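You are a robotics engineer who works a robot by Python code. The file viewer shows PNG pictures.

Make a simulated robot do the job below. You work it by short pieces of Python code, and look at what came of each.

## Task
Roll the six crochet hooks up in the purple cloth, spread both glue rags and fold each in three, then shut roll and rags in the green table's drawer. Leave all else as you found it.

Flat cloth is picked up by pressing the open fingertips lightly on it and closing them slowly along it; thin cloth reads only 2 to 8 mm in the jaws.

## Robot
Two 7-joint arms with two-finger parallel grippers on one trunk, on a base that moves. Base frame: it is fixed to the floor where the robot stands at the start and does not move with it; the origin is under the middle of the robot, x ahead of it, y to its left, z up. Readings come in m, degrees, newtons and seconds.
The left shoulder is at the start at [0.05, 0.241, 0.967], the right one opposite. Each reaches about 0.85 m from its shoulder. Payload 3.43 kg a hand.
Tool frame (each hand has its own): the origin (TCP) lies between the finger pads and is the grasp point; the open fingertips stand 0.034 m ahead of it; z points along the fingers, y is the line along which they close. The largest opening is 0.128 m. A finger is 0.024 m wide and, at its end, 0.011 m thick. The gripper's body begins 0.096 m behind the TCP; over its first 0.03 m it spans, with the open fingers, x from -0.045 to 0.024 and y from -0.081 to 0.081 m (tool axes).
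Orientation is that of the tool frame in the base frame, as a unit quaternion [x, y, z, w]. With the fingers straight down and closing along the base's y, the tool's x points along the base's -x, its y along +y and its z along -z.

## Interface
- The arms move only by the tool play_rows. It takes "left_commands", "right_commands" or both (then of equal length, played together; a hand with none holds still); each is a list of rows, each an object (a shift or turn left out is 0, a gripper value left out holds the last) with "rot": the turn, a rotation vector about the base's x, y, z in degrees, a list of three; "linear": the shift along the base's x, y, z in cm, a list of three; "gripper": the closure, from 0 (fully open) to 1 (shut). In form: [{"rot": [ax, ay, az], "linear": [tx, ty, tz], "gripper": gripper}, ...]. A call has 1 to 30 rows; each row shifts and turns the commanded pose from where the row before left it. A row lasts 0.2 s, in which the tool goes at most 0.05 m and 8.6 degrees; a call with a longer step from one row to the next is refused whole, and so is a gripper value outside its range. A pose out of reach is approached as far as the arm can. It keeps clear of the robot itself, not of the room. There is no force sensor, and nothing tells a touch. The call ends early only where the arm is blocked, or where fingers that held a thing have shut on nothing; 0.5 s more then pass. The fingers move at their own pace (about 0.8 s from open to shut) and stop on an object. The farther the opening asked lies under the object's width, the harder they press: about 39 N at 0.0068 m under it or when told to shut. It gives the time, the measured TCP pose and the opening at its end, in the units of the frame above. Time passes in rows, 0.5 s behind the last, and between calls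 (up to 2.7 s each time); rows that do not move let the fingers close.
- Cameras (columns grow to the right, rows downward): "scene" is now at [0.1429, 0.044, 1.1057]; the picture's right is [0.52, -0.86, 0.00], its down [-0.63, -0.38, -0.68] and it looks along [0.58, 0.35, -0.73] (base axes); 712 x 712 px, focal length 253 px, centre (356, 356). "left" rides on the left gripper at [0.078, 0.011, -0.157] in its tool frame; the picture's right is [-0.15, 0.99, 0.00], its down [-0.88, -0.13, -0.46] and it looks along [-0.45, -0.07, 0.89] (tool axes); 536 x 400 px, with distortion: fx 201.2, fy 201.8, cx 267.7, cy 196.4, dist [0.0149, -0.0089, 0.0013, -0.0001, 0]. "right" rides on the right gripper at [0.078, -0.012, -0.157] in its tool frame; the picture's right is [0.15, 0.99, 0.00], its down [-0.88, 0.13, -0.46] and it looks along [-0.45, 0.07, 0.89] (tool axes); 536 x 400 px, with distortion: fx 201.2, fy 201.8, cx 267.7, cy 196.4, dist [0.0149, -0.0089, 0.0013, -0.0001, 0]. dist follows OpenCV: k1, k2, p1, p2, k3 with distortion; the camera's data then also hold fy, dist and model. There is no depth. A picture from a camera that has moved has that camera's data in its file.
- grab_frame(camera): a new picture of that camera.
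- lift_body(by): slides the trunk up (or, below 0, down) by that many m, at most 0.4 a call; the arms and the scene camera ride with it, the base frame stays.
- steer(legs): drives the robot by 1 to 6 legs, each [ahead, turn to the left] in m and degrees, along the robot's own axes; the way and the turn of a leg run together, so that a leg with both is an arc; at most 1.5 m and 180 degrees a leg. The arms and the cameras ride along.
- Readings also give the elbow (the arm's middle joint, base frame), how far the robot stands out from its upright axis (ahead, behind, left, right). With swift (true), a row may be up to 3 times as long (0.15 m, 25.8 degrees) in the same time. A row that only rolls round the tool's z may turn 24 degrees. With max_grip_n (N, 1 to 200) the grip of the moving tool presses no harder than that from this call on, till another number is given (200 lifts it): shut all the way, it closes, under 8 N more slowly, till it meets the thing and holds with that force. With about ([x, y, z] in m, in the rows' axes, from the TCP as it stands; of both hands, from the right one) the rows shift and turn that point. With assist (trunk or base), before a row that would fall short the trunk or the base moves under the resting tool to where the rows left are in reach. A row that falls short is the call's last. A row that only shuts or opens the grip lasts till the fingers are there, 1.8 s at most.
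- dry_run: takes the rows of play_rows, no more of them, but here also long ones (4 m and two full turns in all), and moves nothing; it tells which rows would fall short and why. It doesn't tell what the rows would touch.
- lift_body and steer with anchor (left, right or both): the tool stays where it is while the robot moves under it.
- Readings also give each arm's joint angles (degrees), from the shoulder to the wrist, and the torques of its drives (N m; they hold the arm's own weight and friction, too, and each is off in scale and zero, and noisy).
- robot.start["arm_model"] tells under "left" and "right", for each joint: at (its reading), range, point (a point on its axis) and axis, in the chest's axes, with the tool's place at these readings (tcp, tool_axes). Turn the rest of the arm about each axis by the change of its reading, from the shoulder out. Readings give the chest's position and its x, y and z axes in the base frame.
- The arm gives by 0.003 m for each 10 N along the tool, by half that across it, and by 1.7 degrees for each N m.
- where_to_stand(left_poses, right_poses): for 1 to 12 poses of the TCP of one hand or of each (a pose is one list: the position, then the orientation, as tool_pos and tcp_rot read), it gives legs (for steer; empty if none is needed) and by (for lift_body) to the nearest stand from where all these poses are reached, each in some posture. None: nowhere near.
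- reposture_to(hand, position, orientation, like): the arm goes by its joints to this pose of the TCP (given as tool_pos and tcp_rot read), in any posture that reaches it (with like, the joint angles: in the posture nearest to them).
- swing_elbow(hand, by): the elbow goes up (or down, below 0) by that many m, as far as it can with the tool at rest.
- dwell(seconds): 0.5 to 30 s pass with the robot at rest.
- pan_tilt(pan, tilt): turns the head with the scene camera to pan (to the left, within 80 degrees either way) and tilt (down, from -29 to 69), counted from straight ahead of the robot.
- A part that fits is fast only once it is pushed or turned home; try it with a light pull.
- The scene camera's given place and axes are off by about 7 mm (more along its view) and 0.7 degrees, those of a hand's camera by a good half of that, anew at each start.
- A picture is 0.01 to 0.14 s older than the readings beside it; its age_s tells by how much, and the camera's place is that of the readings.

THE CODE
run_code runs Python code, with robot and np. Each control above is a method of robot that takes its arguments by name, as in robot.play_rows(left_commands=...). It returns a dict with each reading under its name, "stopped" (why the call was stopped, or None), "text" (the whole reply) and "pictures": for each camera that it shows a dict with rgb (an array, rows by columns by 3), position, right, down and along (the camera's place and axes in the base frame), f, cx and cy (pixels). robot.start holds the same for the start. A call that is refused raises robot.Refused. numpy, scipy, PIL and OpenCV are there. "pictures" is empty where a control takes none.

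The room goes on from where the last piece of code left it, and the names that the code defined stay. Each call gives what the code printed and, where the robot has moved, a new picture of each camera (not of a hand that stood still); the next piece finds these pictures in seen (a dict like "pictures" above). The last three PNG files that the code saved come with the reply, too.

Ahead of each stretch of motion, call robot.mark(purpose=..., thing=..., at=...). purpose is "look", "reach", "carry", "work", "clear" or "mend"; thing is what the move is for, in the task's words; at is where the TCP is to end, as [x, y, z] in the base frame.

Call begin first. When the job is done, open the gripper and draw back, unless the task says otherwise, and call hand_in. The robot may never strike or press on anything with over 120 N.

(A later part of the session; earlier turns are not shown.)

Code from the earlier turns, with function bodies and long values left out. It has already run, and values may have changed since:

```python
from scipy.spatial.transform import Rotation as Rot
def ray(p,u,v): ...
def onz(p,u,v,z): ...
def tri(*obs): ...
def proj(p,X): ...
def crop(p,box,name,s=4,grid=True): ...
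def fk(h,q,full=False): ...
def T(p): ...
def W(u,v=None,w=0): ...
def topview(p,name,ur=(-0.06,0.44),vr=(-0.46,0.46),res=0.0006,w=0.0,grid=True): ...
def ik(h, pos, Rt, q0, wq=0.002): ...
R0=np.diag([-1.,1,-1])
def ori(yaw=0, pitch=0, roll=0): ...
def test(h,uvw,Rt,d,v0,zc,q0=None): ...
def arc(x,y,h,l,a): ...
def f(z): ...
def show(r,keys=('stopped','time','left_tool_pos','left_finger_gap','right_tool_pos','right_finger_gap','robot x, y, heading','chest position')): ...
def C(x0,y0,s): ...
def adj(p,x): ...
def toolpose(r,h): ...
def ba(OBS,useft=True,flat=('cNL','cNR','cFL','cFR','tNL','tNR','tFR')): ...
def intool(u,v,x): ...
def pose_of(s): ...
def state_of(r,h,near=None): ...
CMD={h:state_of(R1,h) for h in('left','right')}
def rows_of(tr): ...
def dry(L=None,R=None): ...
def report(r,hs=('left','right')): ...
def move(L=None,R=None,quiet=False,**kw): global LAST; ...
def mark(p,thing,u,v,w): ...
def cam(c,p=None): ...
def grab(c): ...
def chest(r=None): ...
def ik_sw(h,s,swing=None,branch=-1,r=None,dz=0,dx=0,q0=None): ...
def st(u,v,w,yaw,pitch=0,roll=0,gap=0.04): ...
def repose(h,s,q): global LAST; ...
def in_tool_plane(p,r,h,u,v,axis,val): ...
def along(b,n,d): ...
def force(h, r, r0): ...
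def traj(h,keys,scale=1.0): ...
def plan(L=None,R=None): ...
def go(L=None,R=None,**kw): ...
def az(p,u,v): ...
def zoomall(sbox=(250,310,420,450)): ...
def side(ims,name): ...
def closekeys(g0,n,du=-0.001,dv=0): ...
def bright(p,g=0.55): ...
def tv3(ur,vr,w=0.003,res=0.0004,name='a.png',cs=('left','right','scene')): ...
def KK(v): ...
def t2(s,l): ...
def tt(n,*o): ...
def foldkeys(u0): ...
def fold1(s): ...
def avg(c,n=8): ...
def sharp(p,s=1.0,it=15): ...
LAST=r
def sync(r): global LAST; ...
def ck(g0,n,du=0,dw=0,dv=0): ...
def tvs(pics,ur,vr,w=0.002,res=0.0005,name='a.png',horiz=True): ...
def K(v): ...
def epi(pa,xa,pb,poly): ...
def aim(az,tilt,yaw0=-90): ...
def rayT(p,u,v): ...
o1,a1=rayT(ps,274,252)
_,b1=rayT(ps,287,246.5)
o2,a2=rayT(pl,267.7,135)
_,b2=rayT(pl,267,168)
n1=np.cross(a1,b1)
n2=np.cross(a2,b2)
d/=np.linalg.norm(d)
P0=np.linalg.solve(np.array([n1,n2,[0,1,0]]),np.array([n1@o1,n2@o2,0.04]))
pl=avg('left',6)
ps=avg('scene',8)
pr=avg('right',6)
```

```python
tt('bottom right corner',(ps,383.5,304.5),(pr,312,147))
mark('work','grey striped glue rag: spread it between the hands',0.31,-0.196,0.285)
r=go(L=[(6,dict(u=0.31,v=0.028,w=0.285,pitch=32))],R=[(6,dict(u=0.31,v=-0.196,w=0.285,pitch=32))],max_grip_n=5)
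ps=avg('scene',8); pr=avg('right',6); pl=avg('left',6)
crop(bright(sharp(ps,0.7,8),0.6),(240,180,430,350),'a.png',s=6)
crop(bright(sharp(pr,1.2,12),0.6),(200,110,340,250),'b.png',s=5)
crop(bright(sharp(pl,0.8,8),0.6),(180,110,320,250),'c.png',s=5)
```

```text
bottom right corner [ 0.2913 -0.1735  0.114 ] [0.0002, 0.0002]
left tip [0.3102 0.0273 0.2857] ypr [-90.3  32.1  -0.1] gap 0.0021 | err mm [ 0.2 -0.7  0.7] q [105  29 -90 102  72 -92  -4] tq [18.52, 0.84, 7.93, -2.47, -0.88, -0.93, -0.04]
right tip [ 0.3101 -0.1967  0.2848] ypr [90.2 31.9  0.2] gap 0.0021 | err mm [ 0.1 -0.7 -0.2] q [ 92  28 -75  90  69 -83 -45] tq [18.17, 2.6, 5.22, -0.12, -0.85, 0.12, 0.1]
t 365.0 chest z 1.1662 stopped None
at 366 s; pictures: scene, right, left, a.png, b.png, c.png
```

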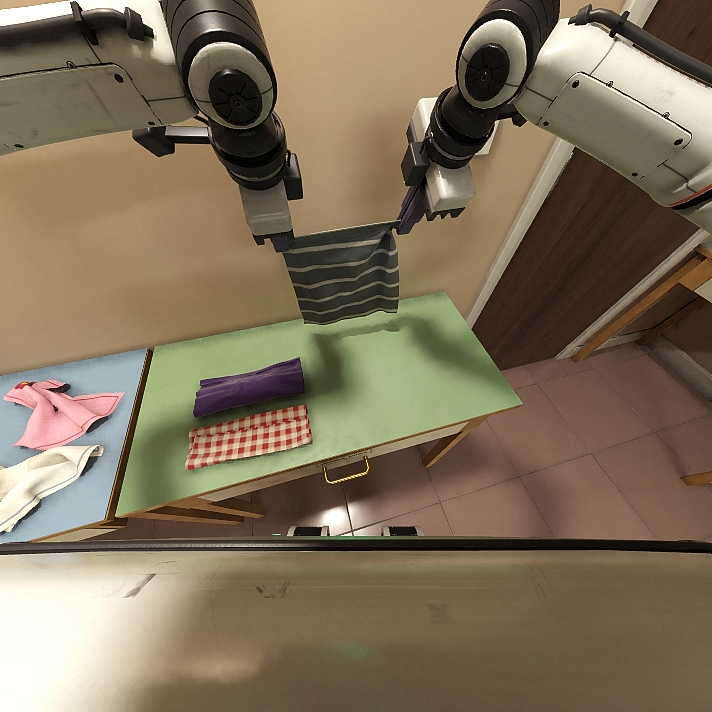

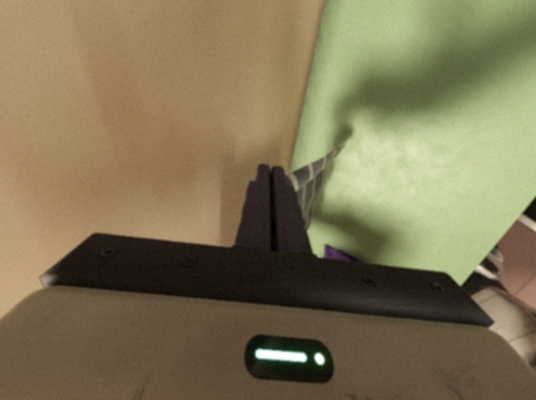

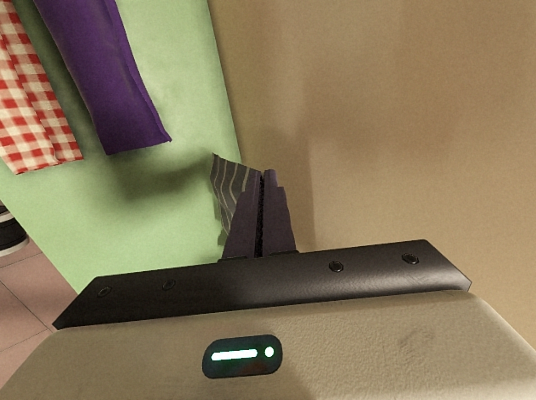

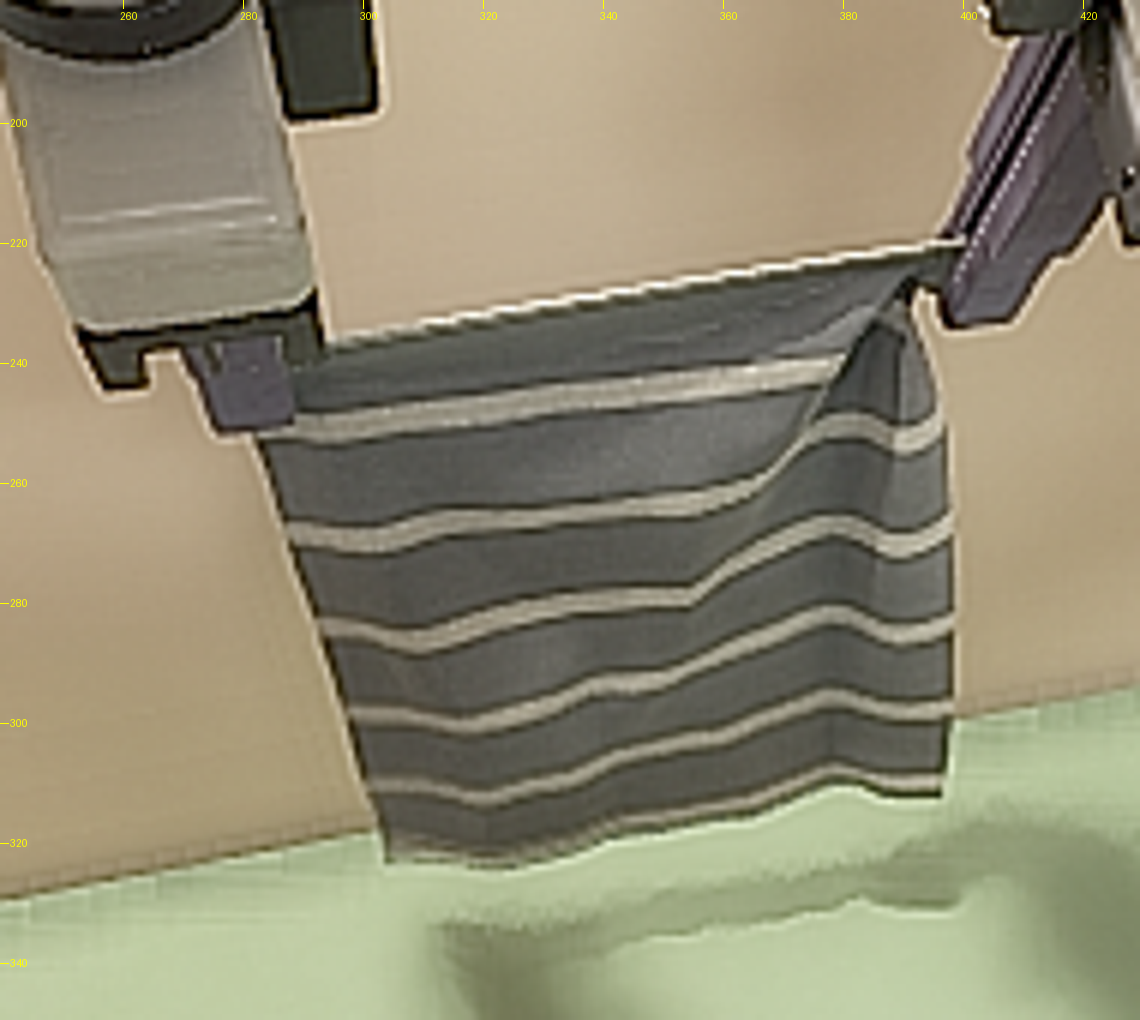

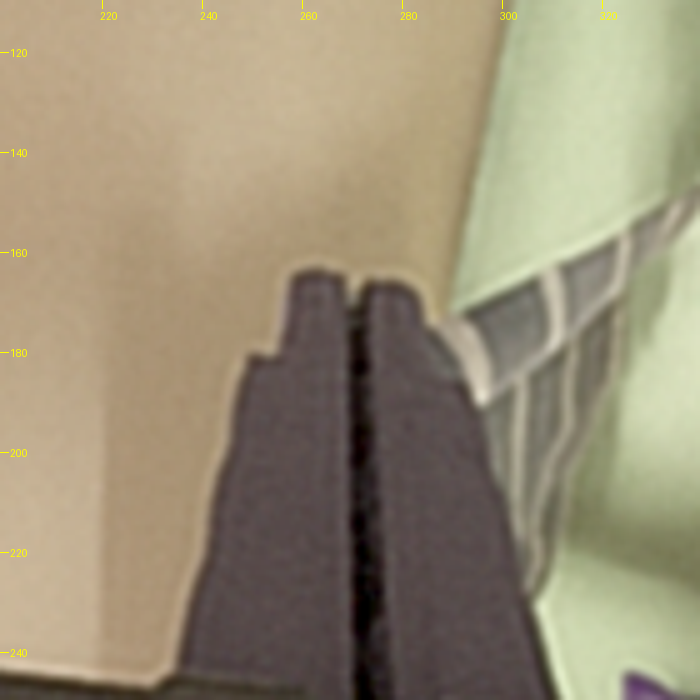

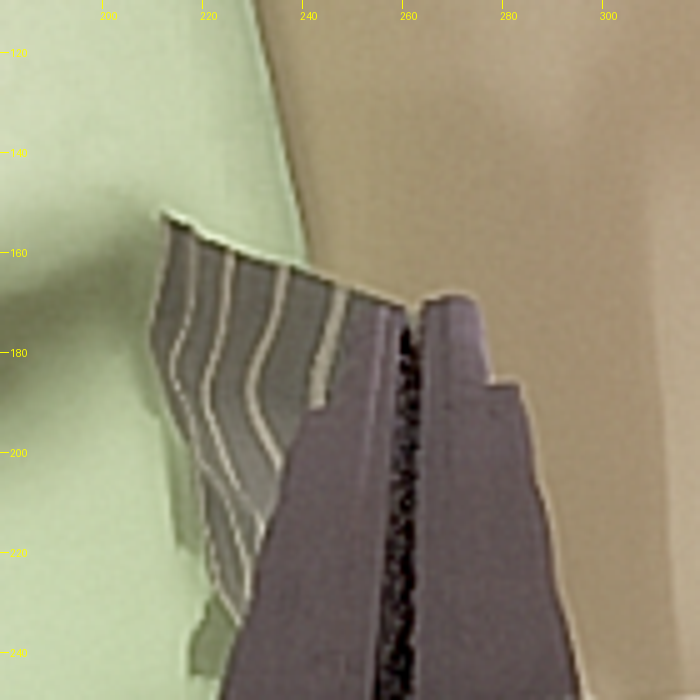

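```python
def path(pe):
    return [(3,dict(u=0.325,w=0.225)),(5,dict(u=0.225,w=0.135)),(5,dict(u=0.13,w=0.045,pitch=(32+pe)/2)),(4,dict(u=0.078,w=0.010,pitch=pe))]
for pe in [32,25,18]:
    print(pe); dry(L=path(pe),R=path(pe))
```

```text
32
17 rows: every row is in reach
25
17 rows: every row is in reach
18
17 rows: every row is in reach
at 366 s; pictures: scene
```

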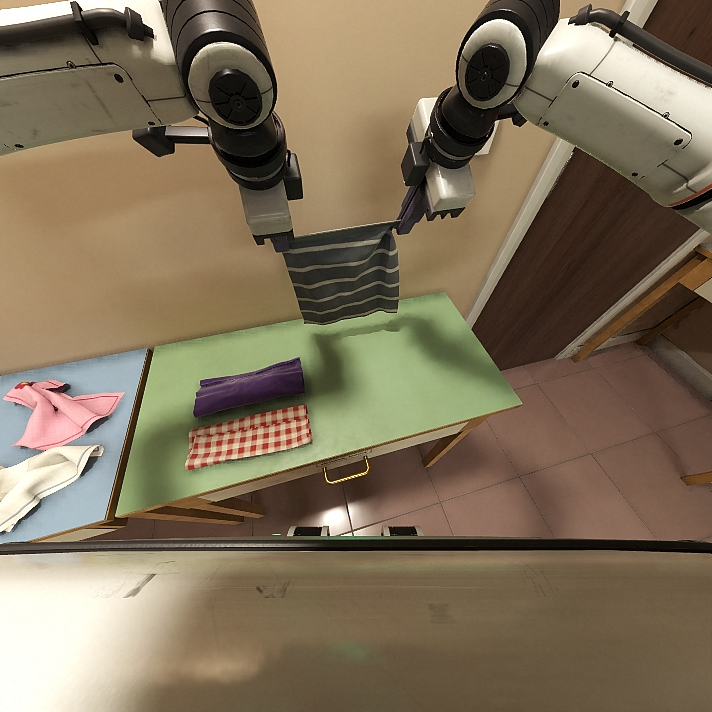

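```python
done=False
for pe in [45,40,35,32]:
    d=dry(L=path(pe),R=path(pe))
    if 'every row is in reach' in d['text']: break
print(pe)
K=path(pe);K[-1][1]['w']=0.012
mark('carry','grey striped glue rag: lay it out flat',0.078,0.028,0.012)
r=go(L=K,R=K,max_grip_n=12)
ps=avg('scene',8); pr=avg('right',6); pl=avg('left',6)
tvs([bright(sharp(ps,0.7,8),0.7),bright(pl,0.7),bright(sharp(pr,1.2,10),0.7)],(0.0,0.38),(-0.26,0.10),res=0.0007,name='a.png')
```

```text
17 rows: left hand would fall short: row 17 (row 17: the arm would meet the robot's body; short by 0.011 m and 1.0 degrees; no clear posture reaches the last pose from here; it does with the base -0.1 m ahead and 0.0 to the left; it does with the tool turned by [-6.0, 14.0, 0.0] degrees about the base axes; with assist the robot looks for a place from which the rows are in reach)
17 rows: every row is in reach
40
left tip [0.0778 0.0281 0.0125] ypr [-90.2  40.1  -0.2] gap 0.0021 | err mm [-0.2  0.1  0.5] q [  70    7 -121  125   29 -109   52] tq [12.19, -1.57, 5.53, 3.45, -0.09, -1.36, -0.08]
right tip [ 0.0782 -0.1965  0.012 ] ypr [89.9 40.2 -0.1] gap 0.0021 | err mm [ 0.2 -0.5  0. ] q [ 51  54 -99 135   4 -70  -7] tq [9.95, 5.24, 3.66, 3.19, -0.62, -0.17, 0.03]
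t 370.2 chest z 1.1656 stopped None
at 370 s; pictures: scene, right, left, a.png
```

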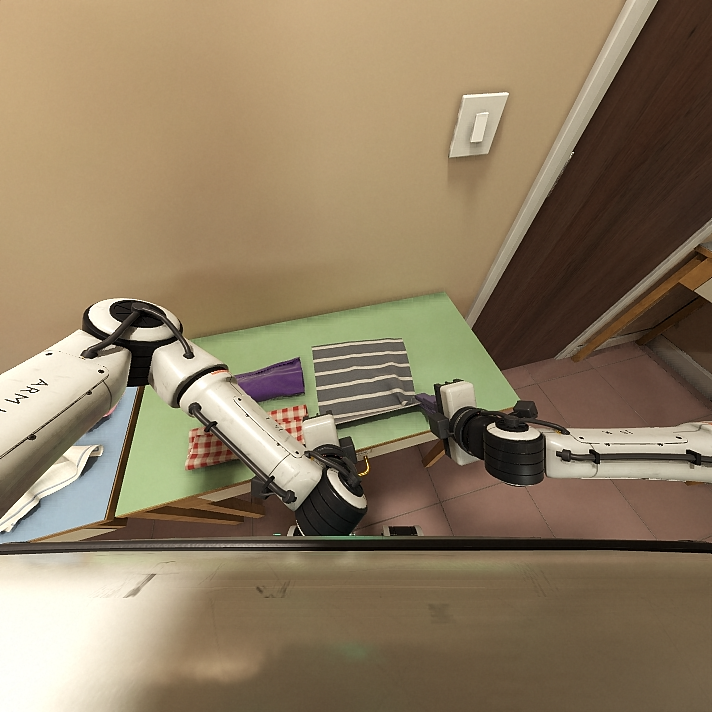

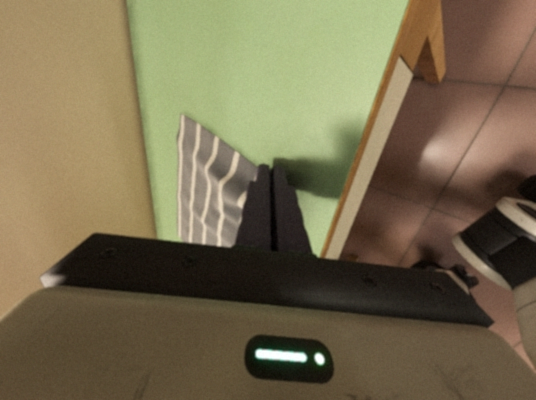

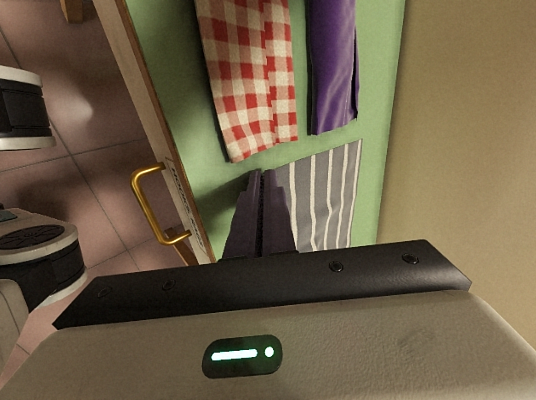

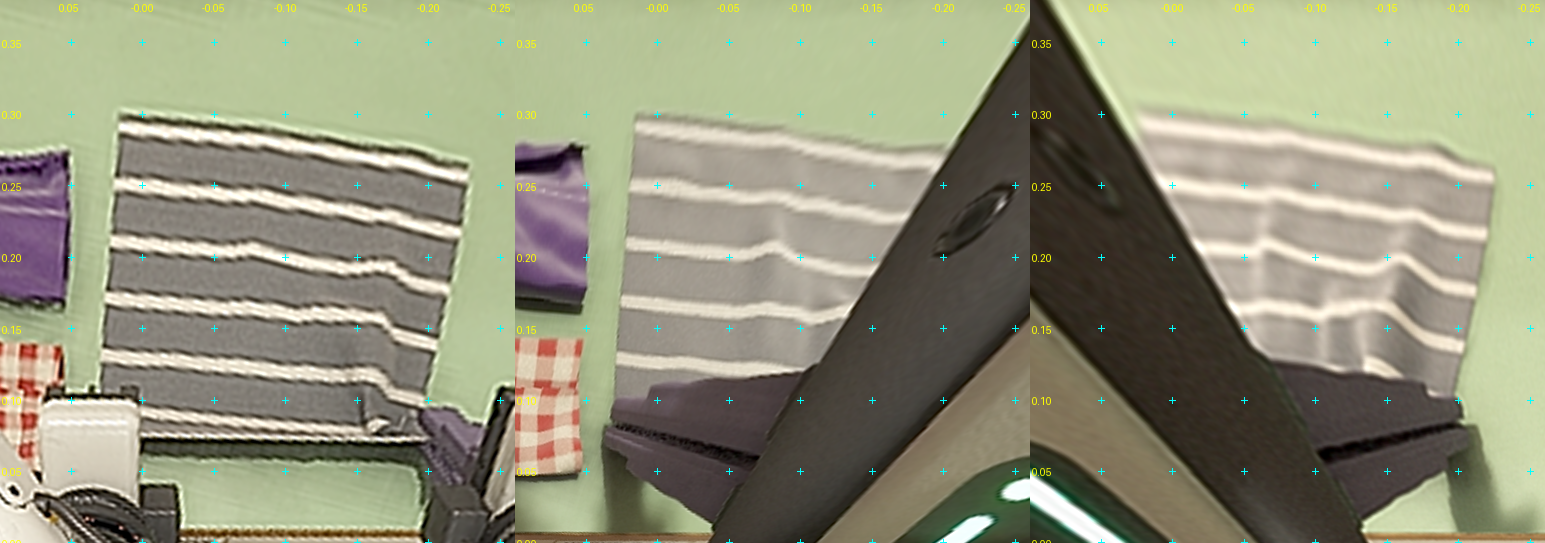

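```python
KL=[(3,dict(gap=0.018,u=0.070,w=0.012,pitch=26)),(4,dict(gap=0.05,u=0.040,w=0.008,pitch=0)),(3,dict(u=0.02,w=0.012)),(4,dict(u=0.05,w=0.08,gap=0.022))]
KR=[(3,dict(gap=0.018,u=0.068,w=0.012,pitch=26)),(4,dict(gap=0.05,u=0.035,v=-0.205,w=0.010,pitch=0)),(3,dict(u=0.02,v=-0.22,w=0.014)),(4,dict(u=0.05,v=-0.22,w=0.08,gap=0.022))]
mark('clear','grey striped glue rag',0.05,0.028,0.08)
r=go(L=KL,R=KR,max_grip_n=200)
ps=avg('scene',8); pr=avg('right',6); pl=avg('left',6)
tvs([bright(sharp(ps,0.7,8),0.7),bright(pl,0.7),bright(sharp(pr,1.2,10),0.7)],(-0.02,0.36),(-0.26,0.10),res=0.0007,name='a.png')
```

```text
left tip [0.0496 0.0285 0.0802] ypr [-89.8   0.1  -0.2] gap 0.0221 | err mm [-0.4  0.5  0.2] q [ 80  27 -94 124  78 -88  22] tq [15.6, -1.29, 7.86, 1.12, -0.19, -0.13, -0.02]
right tip [ 0.0502 -0.2211  0.0796] ypr [90.1 -0.1 -0.1] gap 0.0221 | err mm [ 0.2 -1.1 -0.4] q [ 75  48 -86 120  78 -89 -33] tq [13.35, 1.57, 4.75, 1.86, -0.13, 0.08, 0.16]
t 373.6 chest z 1.1662 stopped None
at 374 s; pictures: scene, right, left, a.png
```

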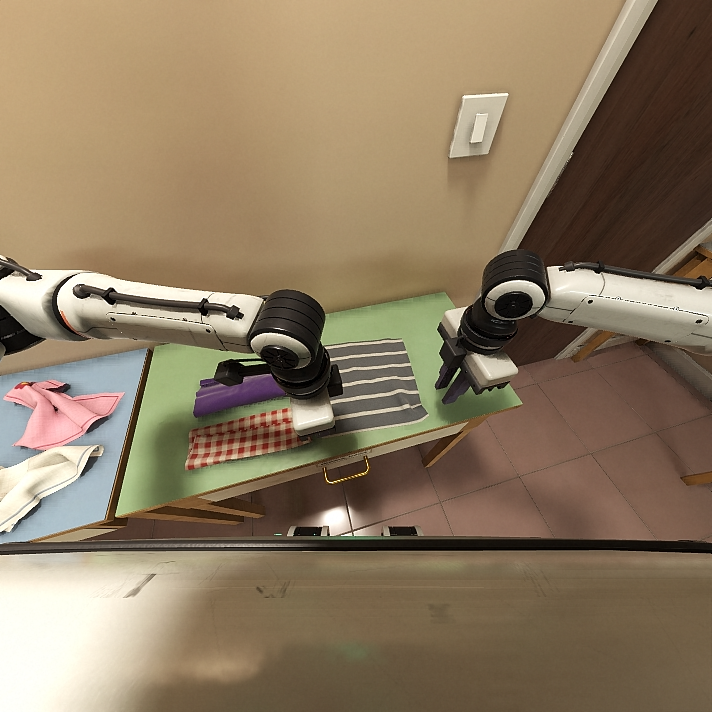

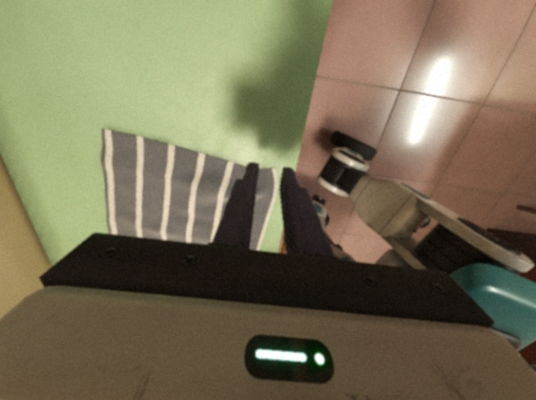

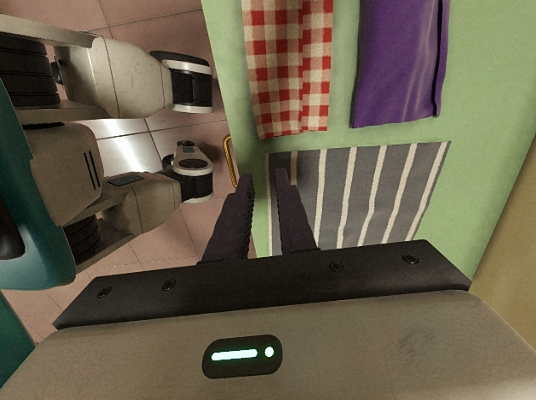

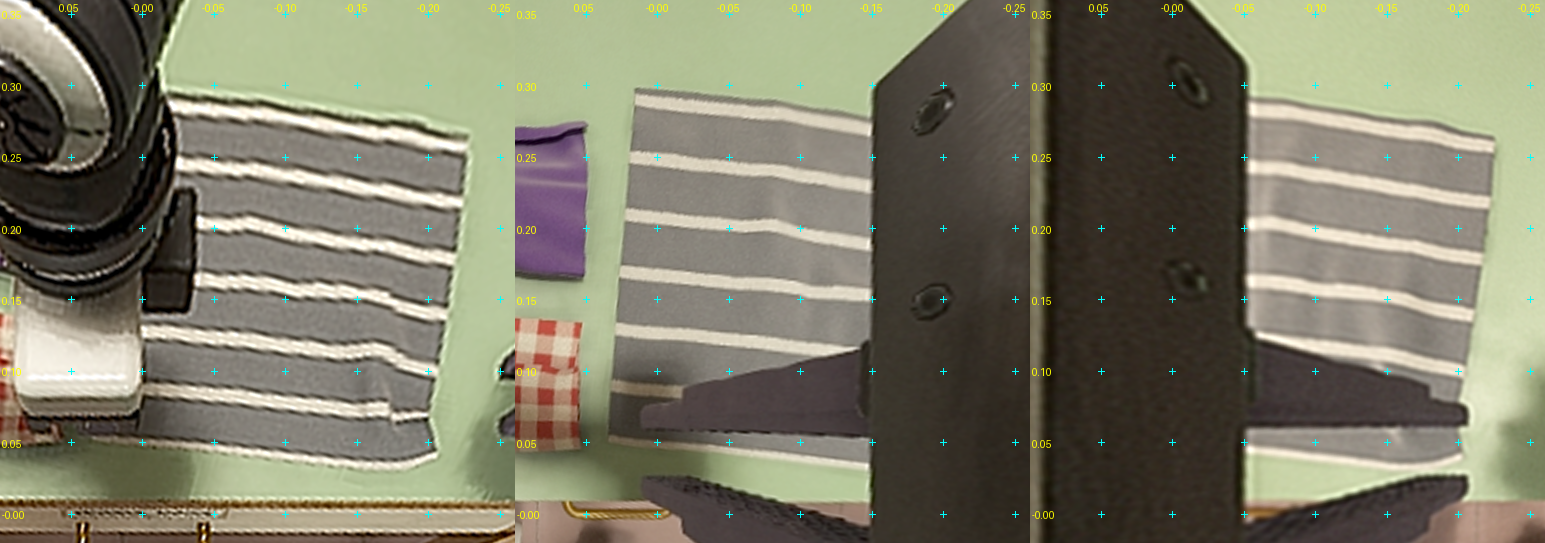

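```python
crop(bright(sharp(ps,0.7,8),0.7),(325,325,445,445),'a.png',s=8)
crop(bright(sharp(pr,1.2,12),0.7),(90,115,300,255),'b.png',s=5)
from numpy import array
for name,p in [('scene',ps),('right',pr)]:
    print(name,proj(p,W(np.array([[0.03,-0.2,0.002],[0.07,-0.2,0.002],[0.11,-0.17,0.002]]))))
```

```text
scene [[428.23718337 419.73075898]
 [420.91072918 403.60719558]
 [402.39063363 391.59931108]]
right [[280.49352781 170.63227036]
 [252.16176884 166.86107239]
 [222.53017421 182.80692622]]
at 374 s; pictures: a.png, b.png
```

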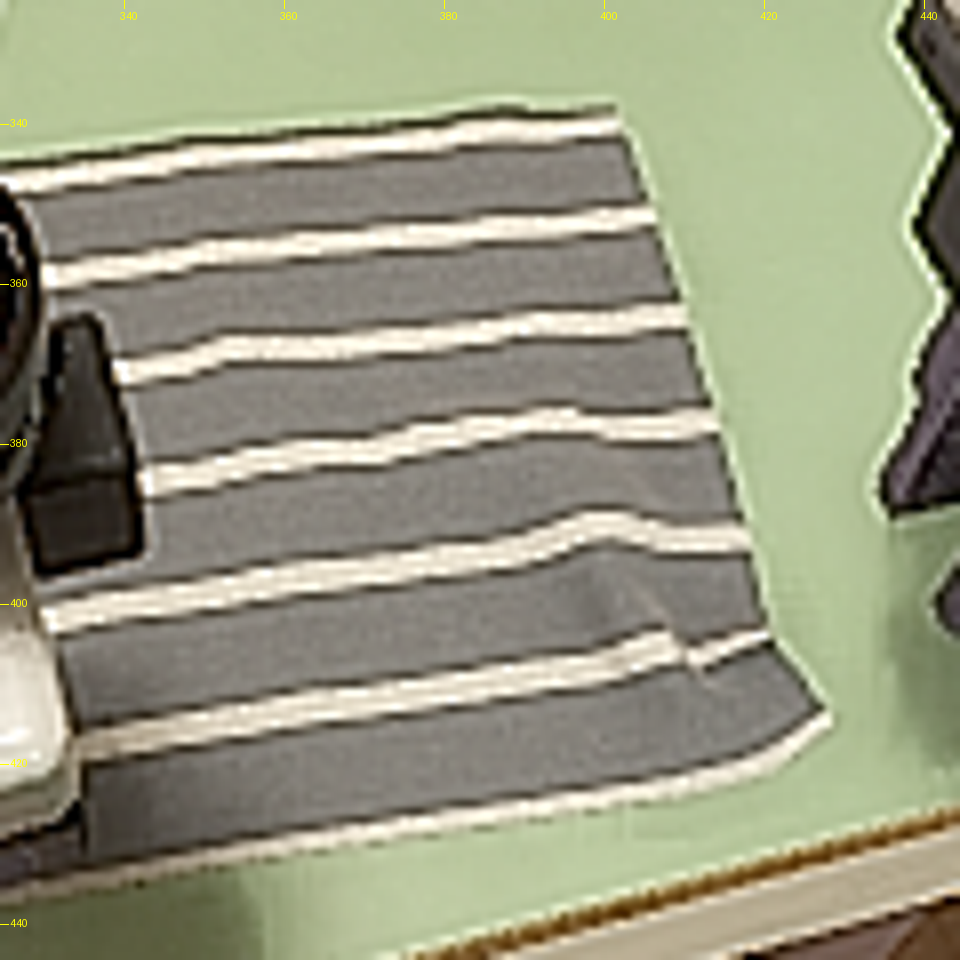

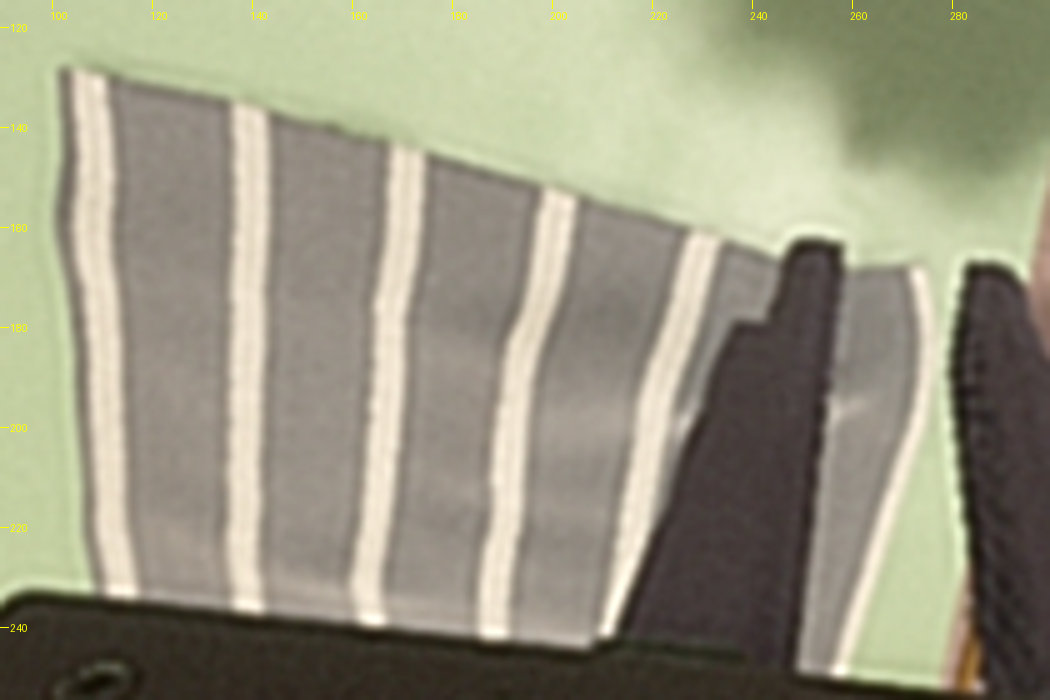

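```python
tt('near right corner',(ps,428,414.5),(pr,274,167))
tt('far right corner',(ps,401,337.5),(pr,101,127.5))
print('ridge stripe2',epi(ps,(408,405),pr,[(240,190),(245,195),(250,205)]))
print('ridge stripe3',epi(ps,(400,390.3),pr,[(229,162),(221,190),(218,205),(213,240)]))
print('ridge stripe4',epi(ps,(395,377),pr,[(201,153),(193,185),(190,210),(188,240)]))
print('edge',epi(ps,(419,421),pr,[(273,168),(275,185),(273,200),(266,220)]))
print('edge2',epi(ps,(405,424),pr,[(273,168),(275,185),(273,200),(266,220),(258,246)]))
```

```text
near right corner [ 0.0404 -0.2043  0.0035] [0.0005, 0.0005]
far right corner [ 0.264  -0.2259  0.004 ] [0.0006, 0.0006]
ridge stripe2 (array([ 0.065 , -0.1589,  0.0329]), [0.002, 0.002])
ridge stripe3 (array([ 0.1101, -0.1624,  0.0122]), [0.0, 0.0])
ridge stripe4 (array([ 0.1503, -0.1658,  0.0056]), [0.0001, 0.0001])
edge (array([ 0.0362, -0.1833, -0.01  ]), [0.0, 0.0])
edge2 (array([ 0.0343, -0.1466,  0.0019]), [0.0001, 0.0001])
at 374 s; pictures: none, as the robot has not moved
```

```python
KL=[(7,dict(u=0.225,v=-0.038,w=0.02)),(4,dict(w=-0.0006)),(1,{}),(4,{}),(1,{}),(3,dict(u=0.25,v=-0.028,w=0.04))]
KR=[(7,dict(u=0.049,v=-0.188,w=0.025,gap=0.0)),(4,dict(w=-0.0008)),(1,{}),(4,dict(du=-0.015,dv=-0.008)),(1,{}),(3,dict(du=0.005,w=0.04,gap=0.0))]
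mark('work','grey striped glue rag: smooth it flat',0.034,-0.196,0.0)
r=go(L=KL,R=KR)
ps=avg('scene',8); pr=avg('right',6); pl=avg('left',6)
tvs([bright(sharp(ps,0.7,8),0.7),bright(pl,0.7),bright(sharp(pr,1.2,10),0.7)],(-0.02,0.36),(-0.26,0.10),res=0.0007,name='a.png')
```

```text
left tip [ 0.2497 -0.0276  0.0401] ypr [-89.8   0.1  -0.2] gap 0.0221 | err mm [-0.3  0.4  0.1] q [ 79  15 -93  73  82 -81 -16] tq [21.47, -0.63, 8.04, 0.7, -0.23, 0.0, -0.01]
right tip [ 0.0389 -0.1972  0.0405] ypr [90.  -0.1 -0.1] gap 0.0000 | err mm [-0.1 -1.2  0.5] q [ 71  44 -90 120  72 -86 -29] tq [13.07, 0.9, 4.54, 2.14, -0.05, 0.02, 0.15]
t 378.1 chest z 1.1672 stopped None
at 378 s; pictures: scene, right, left, a.png
```

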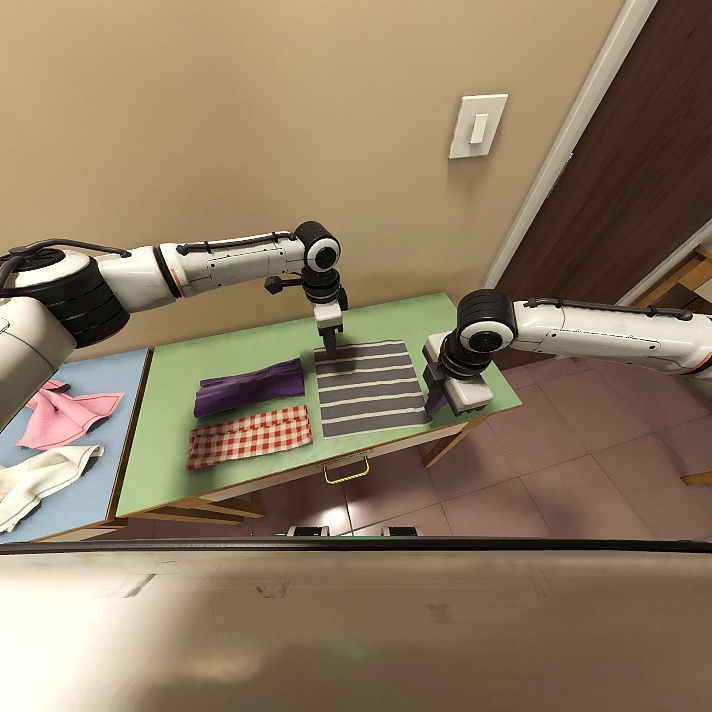

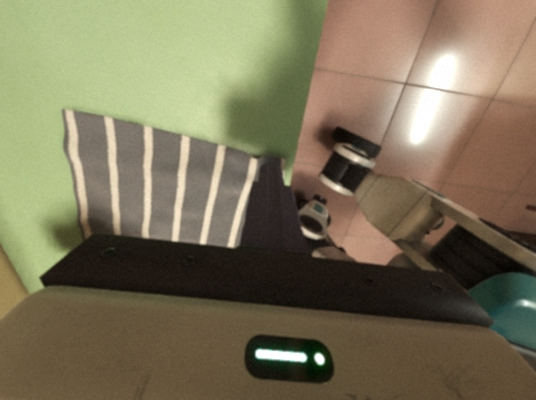

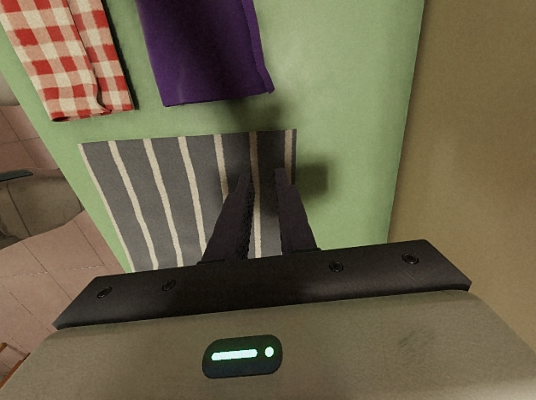

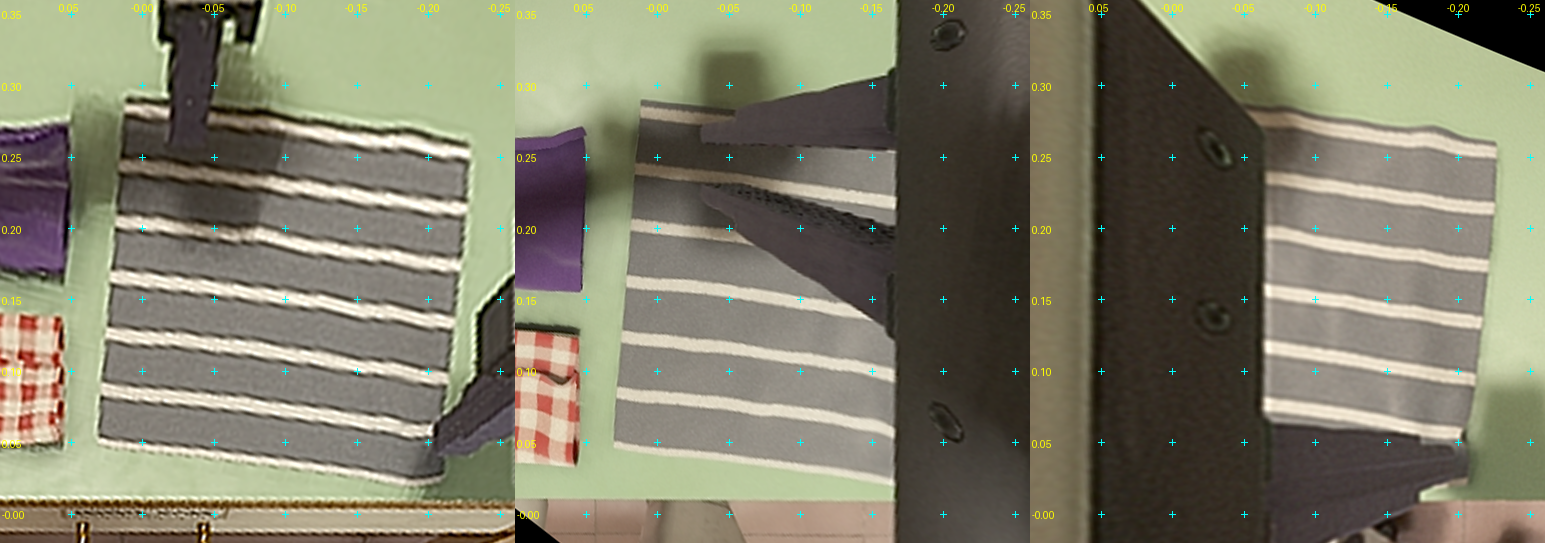

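```python
AZ=-6.3
e1=np.array([np.cos(np.radians(AZ)),np.sin(np.radians(AZ))]);e2=np.array([-e1[1],e1[0]])
CC=np.array([0.154,-0.0985])
def ori(h,pitch,az=None):
    az=AZ if az is None else az
    M=Rot.from_euler('z',az,degrees=True)*Rot.from_euler('y',-pitch,degrees=True)*Rot.from_euler('z',-90 if h=='left' else 90,degrees=True)
    ro,pi,ya=M.as_euler('XYZ',degrees=True);return dict(yaw=ya,pitch=-pi,roll=ro)
def cs(h,s,t,w,pitch=0,**k):
    p=CC+s*e1+t*e2;return dict(u=p[0],v=p[1],w=w,**ori(h,pitch),**k)
print(cs('left',0.112,0.083,0.02),cs('right',0.112,-0.083,0.02),ori('left',45),ori('right',45))
mark('reach','grey striped glue rag: far edge',0.275,-0.028,0.0)
r=go(L=[(7,cs('left',0.112,0.083,0.018))],R=[(7,cs('right',0.112,-0.083,0.018,gap=0.022))])
ps=avg('scene',6); pr=avg('right',6); pl=avg('left',6)
tvs([bright(sharp(ps,0.7,8),0.7),bright(pl,0.7),bright(sharp(pr,1.2,10),0.7)],(0.18,0.34),(-0.26,0.06),res=0.0004,name='a.png',horiz=False)
```

```text
{'u': np.float64(0.27443157483153685), 'v': np.float64(-0.028291483539417156), 'w': 0.02, 'yaw': np.float64(-96.3), 'pitch': np.float64(-0.0), 'roll': np.float64(-0.0)} {'u': np.float64(0.2562156791904234), 'v': np.float64(-0.193289002144977), 'w': 0.02, 'yaw': np.float64(83.69999999999999), 'pitch': np.float64(-0.0), 'roll': np.float64(-0.0)} {'yaw': np.float64(-98.87398267663566), 'pitch': np.float64(44.655024688240594), 'roll': np.float64(-6.262257196849464)} {'yaw': np.float64(81.12601732336434), 'pitch': np.float64(44.655024688240594), 'roll': np.float64(-6.262257196849458)}
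Traceback (most recent call last):
  File "code24", line 25, in go
    tr,rows,n=plan(L,R);stp=int(np.ceil(n/30))
              ~~~~^^^^^
  File "code24", line 21, in plan
    rows={h:rows_of(tr[h]) for h in tr}
            ~~~~~~~^^^^^^^
  File "code14", line 33, in rows_of
    p0,Ra=pose_of(s0);p1,Rb=pose_of(s1)
          ~~~~~~~^^^^
  File "code14", line 8, in pose_of
    Rt=RB@ori(s[3],s[4],s[5]);return W(s[0],s[1],s[2])-Rt[:,2]*TIP,Rt
       ~~^~~~~~~~~~~~~~~~~~~~
ValueError: matmul: Input operand 1 does not have enough dimensions (has 0, gufunc core with signature (n?,k),(k,m?)->(n?,m?) requires 1)
at 378 s; pictures: none, as the robot has not moved
```

```python
ori_c=ori
def ori(yaw,pitch,roll): return Rot.from_euler('XYZ',[roll,-pitch,yaw],degrees=True).as_matrix()@R0
def cs(h,s,t,w,pitch=0,**k):
    p=CC+s*e1+t*e2;return dict(u=p[0],v=p[1],w=w,**ori_c(h,pitch),**k)
ok=True
for h in ['left','right']:
    p_,R_=pose_of(CMD[h]);t_,Rm=toolpose(LAST,h)
    ang=np.degrees(Rot.from_matrix(R_@Rm.T).magnitude());print(h,(p_-t_).round(4),round(ang,2));ok&=ang<0.6 and np.linalg.norm(p_-t_)<0.002
    st_=state_of(LAST,h,CMD[h][3]);p_,R_=pose_of(st_);print(np.abs(R_-Rm).max())
assert ok
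mark('reach','grey striped glue rag: far edge',0.275,-0.028,0.0)
r=go(L=[(7,cs('left',0.112,0.083,0.018))],R=[(7,cs('right',0.112,-0.083,0.018,gap=0.022))])
ps=avg('scene',6); pr=avg('right',6); pl=avg('left',6)
tvs([bright(sharp(ps,0.7,8),0.7),bright(pl,0.7),bright(sharp(pr,1.2,10),0.7)],(0.18,0.34),(-0.26,0.06),res=0.0004,name='a.png',horiz=False)
```

```text
left [ 0.0006 -0.0003 -0.0001] 0.33
2.220446049250313e-16
right [-0.0005  0.0011 -0.0005] 0.12
1.6653345369377348e-16
left tip [ 0.2738 -0.0282  0.0175] ypr [-96.1  -0.1  -0.1] gap 0.0221 | err mm [-0.7  0.1 -0.5] q [ 77  12 -93  63  81 -79 -29] tq [23.11, -0.74, 7.77, 0.73, -0.13, -0.07, -0.06]
right tip [ 0.2564 -0.1943  0.018 ] ypr [83.5  0.   0.2] gap 0.0229 | err mm [ 0.1 -1.1  0. ] q [ 74  13 -86  57  77 -82 -54] tq [19.27, 0.21, 4.19, 1.89, -0.15, 0.15, 0.15]
t 380.2 chest z 1.1654 stopped None
at 380 s; pictures: scene, right, left, a.png
```

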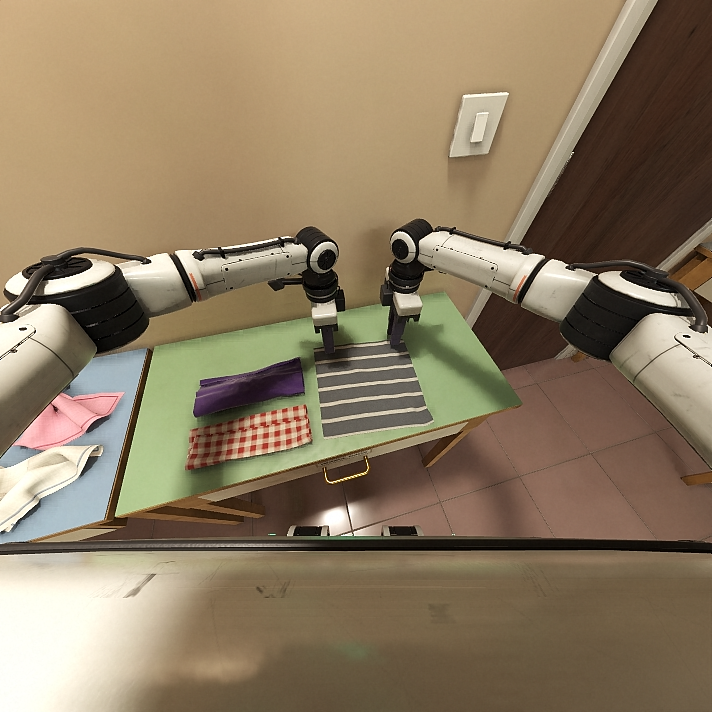

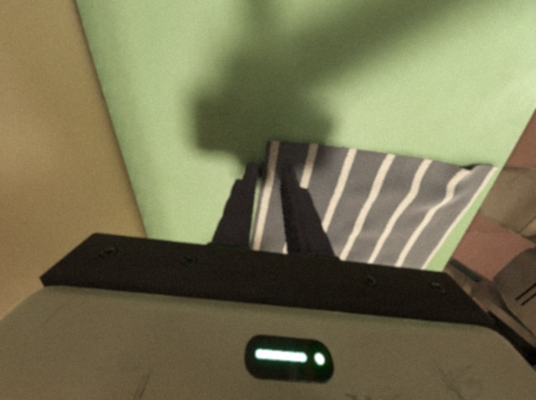

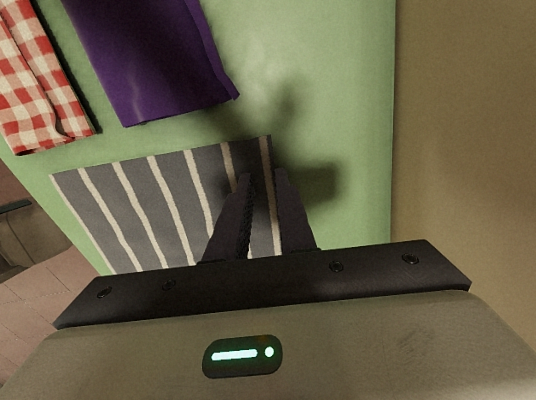

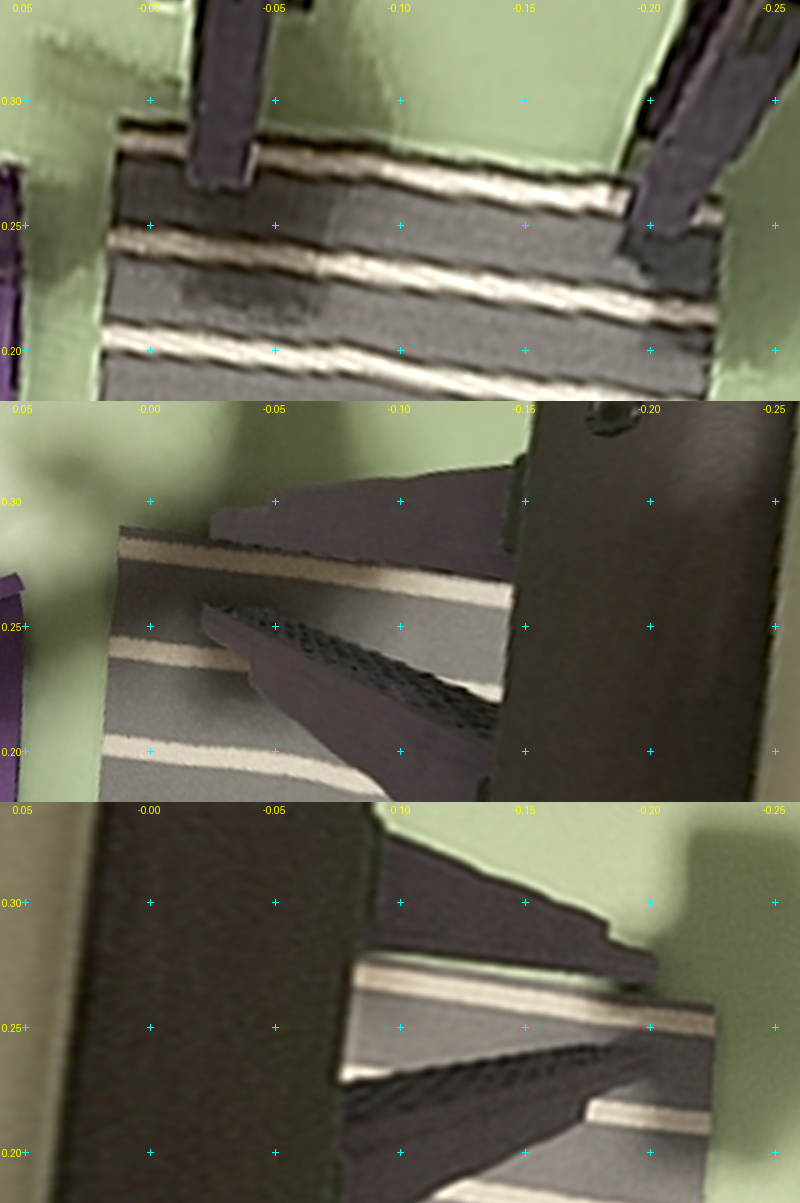

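```python
g=ck(0.022,6,-0.0014*e1[0],0,-0.0014*e1[1])
KL=[(4,cs('left',0.1140,0.083,-0.0007)),(1,{})]+g
KR=[(4,cs('right',0.1100,-0.083,-0.0007)),(1,{})]+g
r=go(L=KL,R=KR,max_grip_n=15)
ps=avg('scene',4); pr=avg('right',4); pl=avg('left',4)
crop(bright(sharp(pl,0.8,8),0.55),(200,110,340,230),'a.png',s=6)
crop(bright(sharp(pr,1.2,12),0.55),(200,110,340,230),'b.png',s=6)
```

```text
left tip [ 0.2695 -0.0286  0.0018] ypr [-96.1  -0.   -0.2] gap 0.0023 | err mm [ 1.4 -1.   2.5] q [ 76  12 -93  63  80 -78 -28] tq [17.49, -1.16, 5.64, 0.82, 0.2, -0.36, -0.08]
right tip [ 0.2478 -0.1926  0.0017] ypr [83.5  0.4  0.1] gap 0.0026 | err mm [ 1.9 -0.4  2.4] q [ 72  14 -86  60  76 -80 -52] tq [17.01, 0.45, 3.45, 1.43, -0.09, -0.11, 0.07]
t 383.1 chest z 1.1654 stopped None
at 383 s; pictures: scene, right, left, a.png, b.png
```

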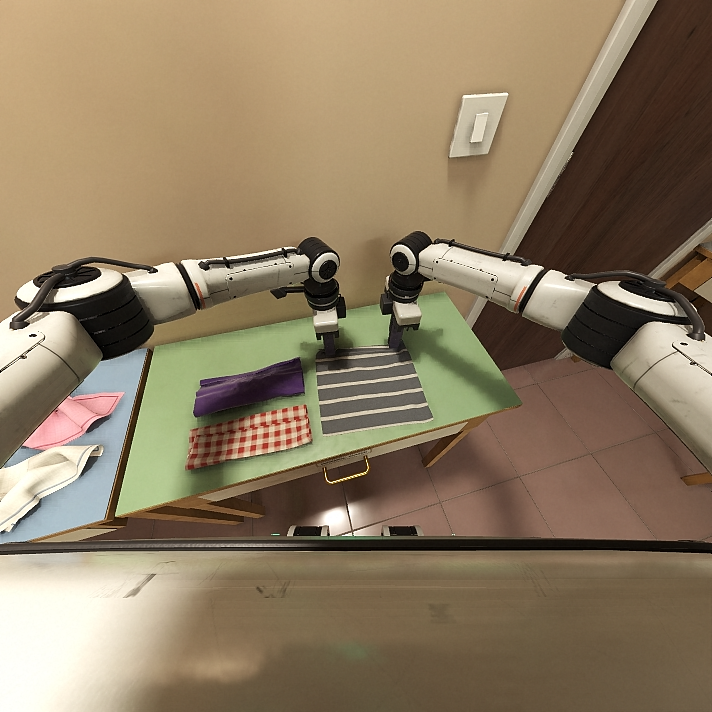

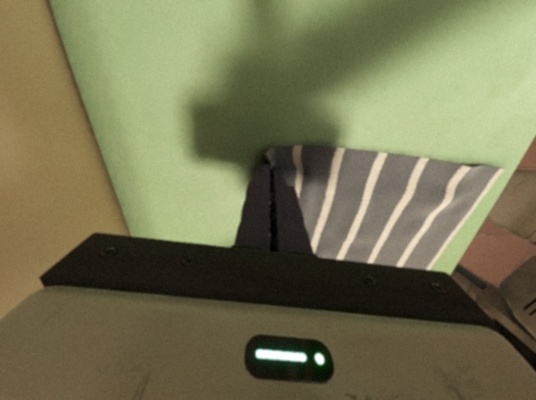

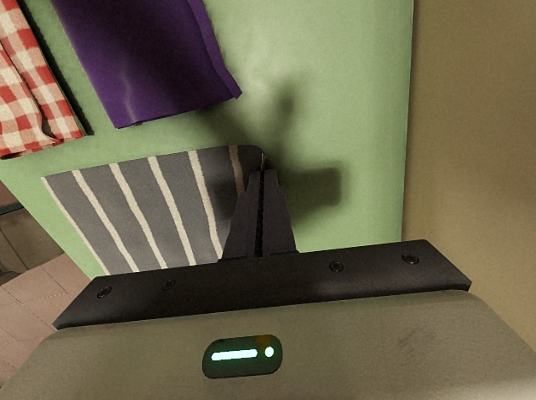

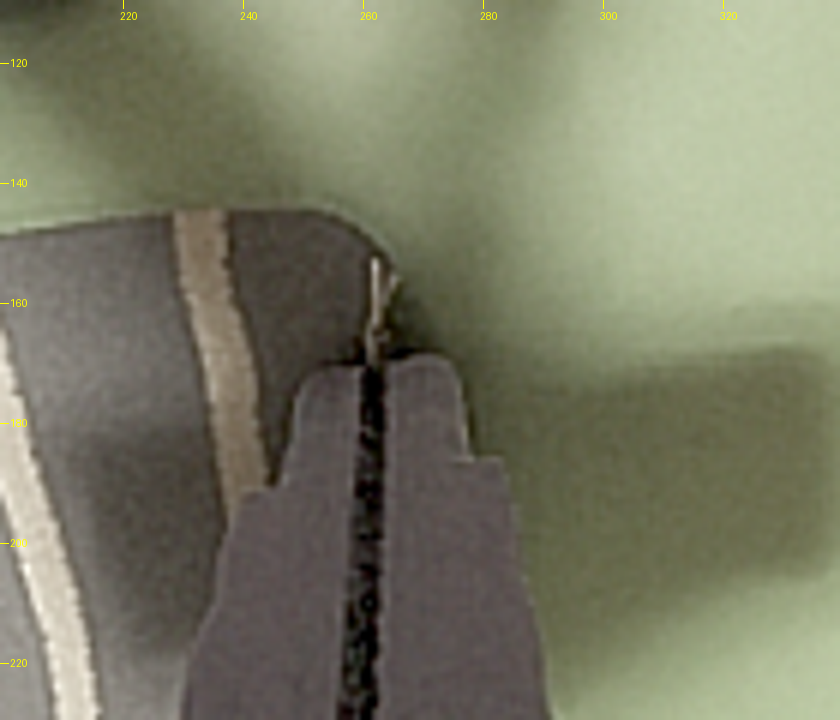

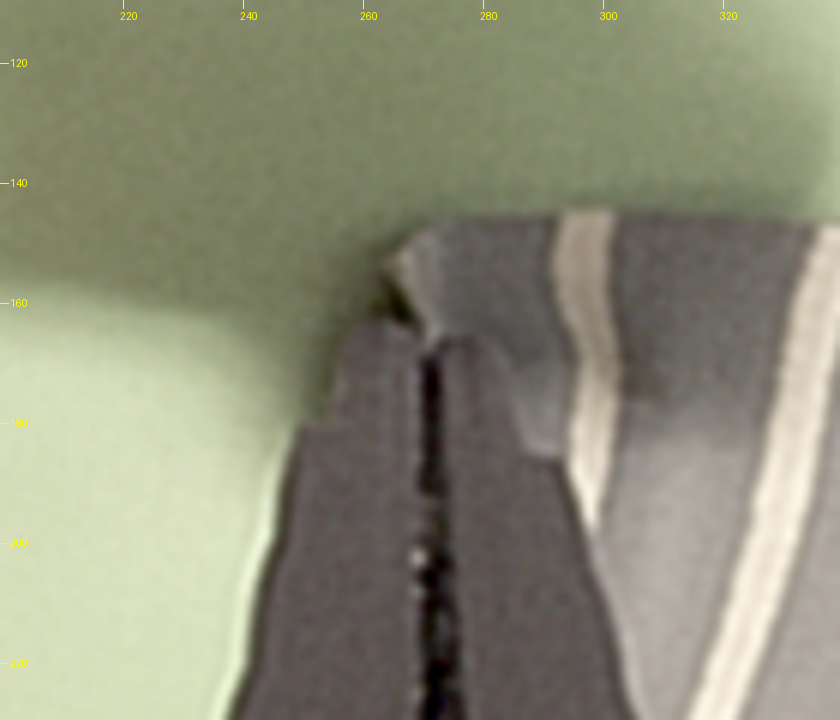

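```python
def fk1(h,t,o):
    return [(1,dict(dw=0.008)),(2,cs(h,0.090+o,t,0.032,8)),(2,cs(h,0.066+o,t,0.049,16)),(2,cs(h,0.040+o*.5,t,0.053,25)),(2,cs(h,0.012,t,0.044,34)),(2,cs(h,-0.008,t,0.028,41)),(3,cs(h,-0.013,t,0.014,45))]
e_=cs('left',-0.013,0.083,0.014)
mark('work','grey striped glue rag: fold the far third over',e_['u'],e_['v'],0.014)
r=go(L=fk1('left',0.083,0.002),R=fk1('right',-0.083,-0.002))
ps=avg('scene',6); pr=avg('right',4); pl=avg('left',4)
tvs([bright(sharp(ps,0.7,8),0.7),bright(pl,0.7),bright(sharp(pr,1.2,10),0.7)],(-0.02,0.30),(-0.26,0.10),res=0.0007,name='a.png',w=0.004)
```

```text
left tip [ 0.1499 -0.0143  0.0144] ypr [-98.8  44.5  -6.5] gap 0.0018 | err mm [-0.3  0.3  0.4] q [  73   10 -119  116   23  -98   39] tq [14.71, -1.59, 7.18, 2.25, -0.61, -0.75, -0.12]
right tip [ 0.1325 -0.1805  0.0141] ypr [81.1 44.3 -6.5] gap 0.0023 | err mm [ 0.5 -0.9  0.1] q [  56   43 -102  126    3  -76    2] tq [10.5, 2.58, 3.72, 3.37, -0.66, 0.09, 0.06]
t 386.4 chest z 1.1658 stopped None
at 386 s; pictures: scene, right, left, a.png
```

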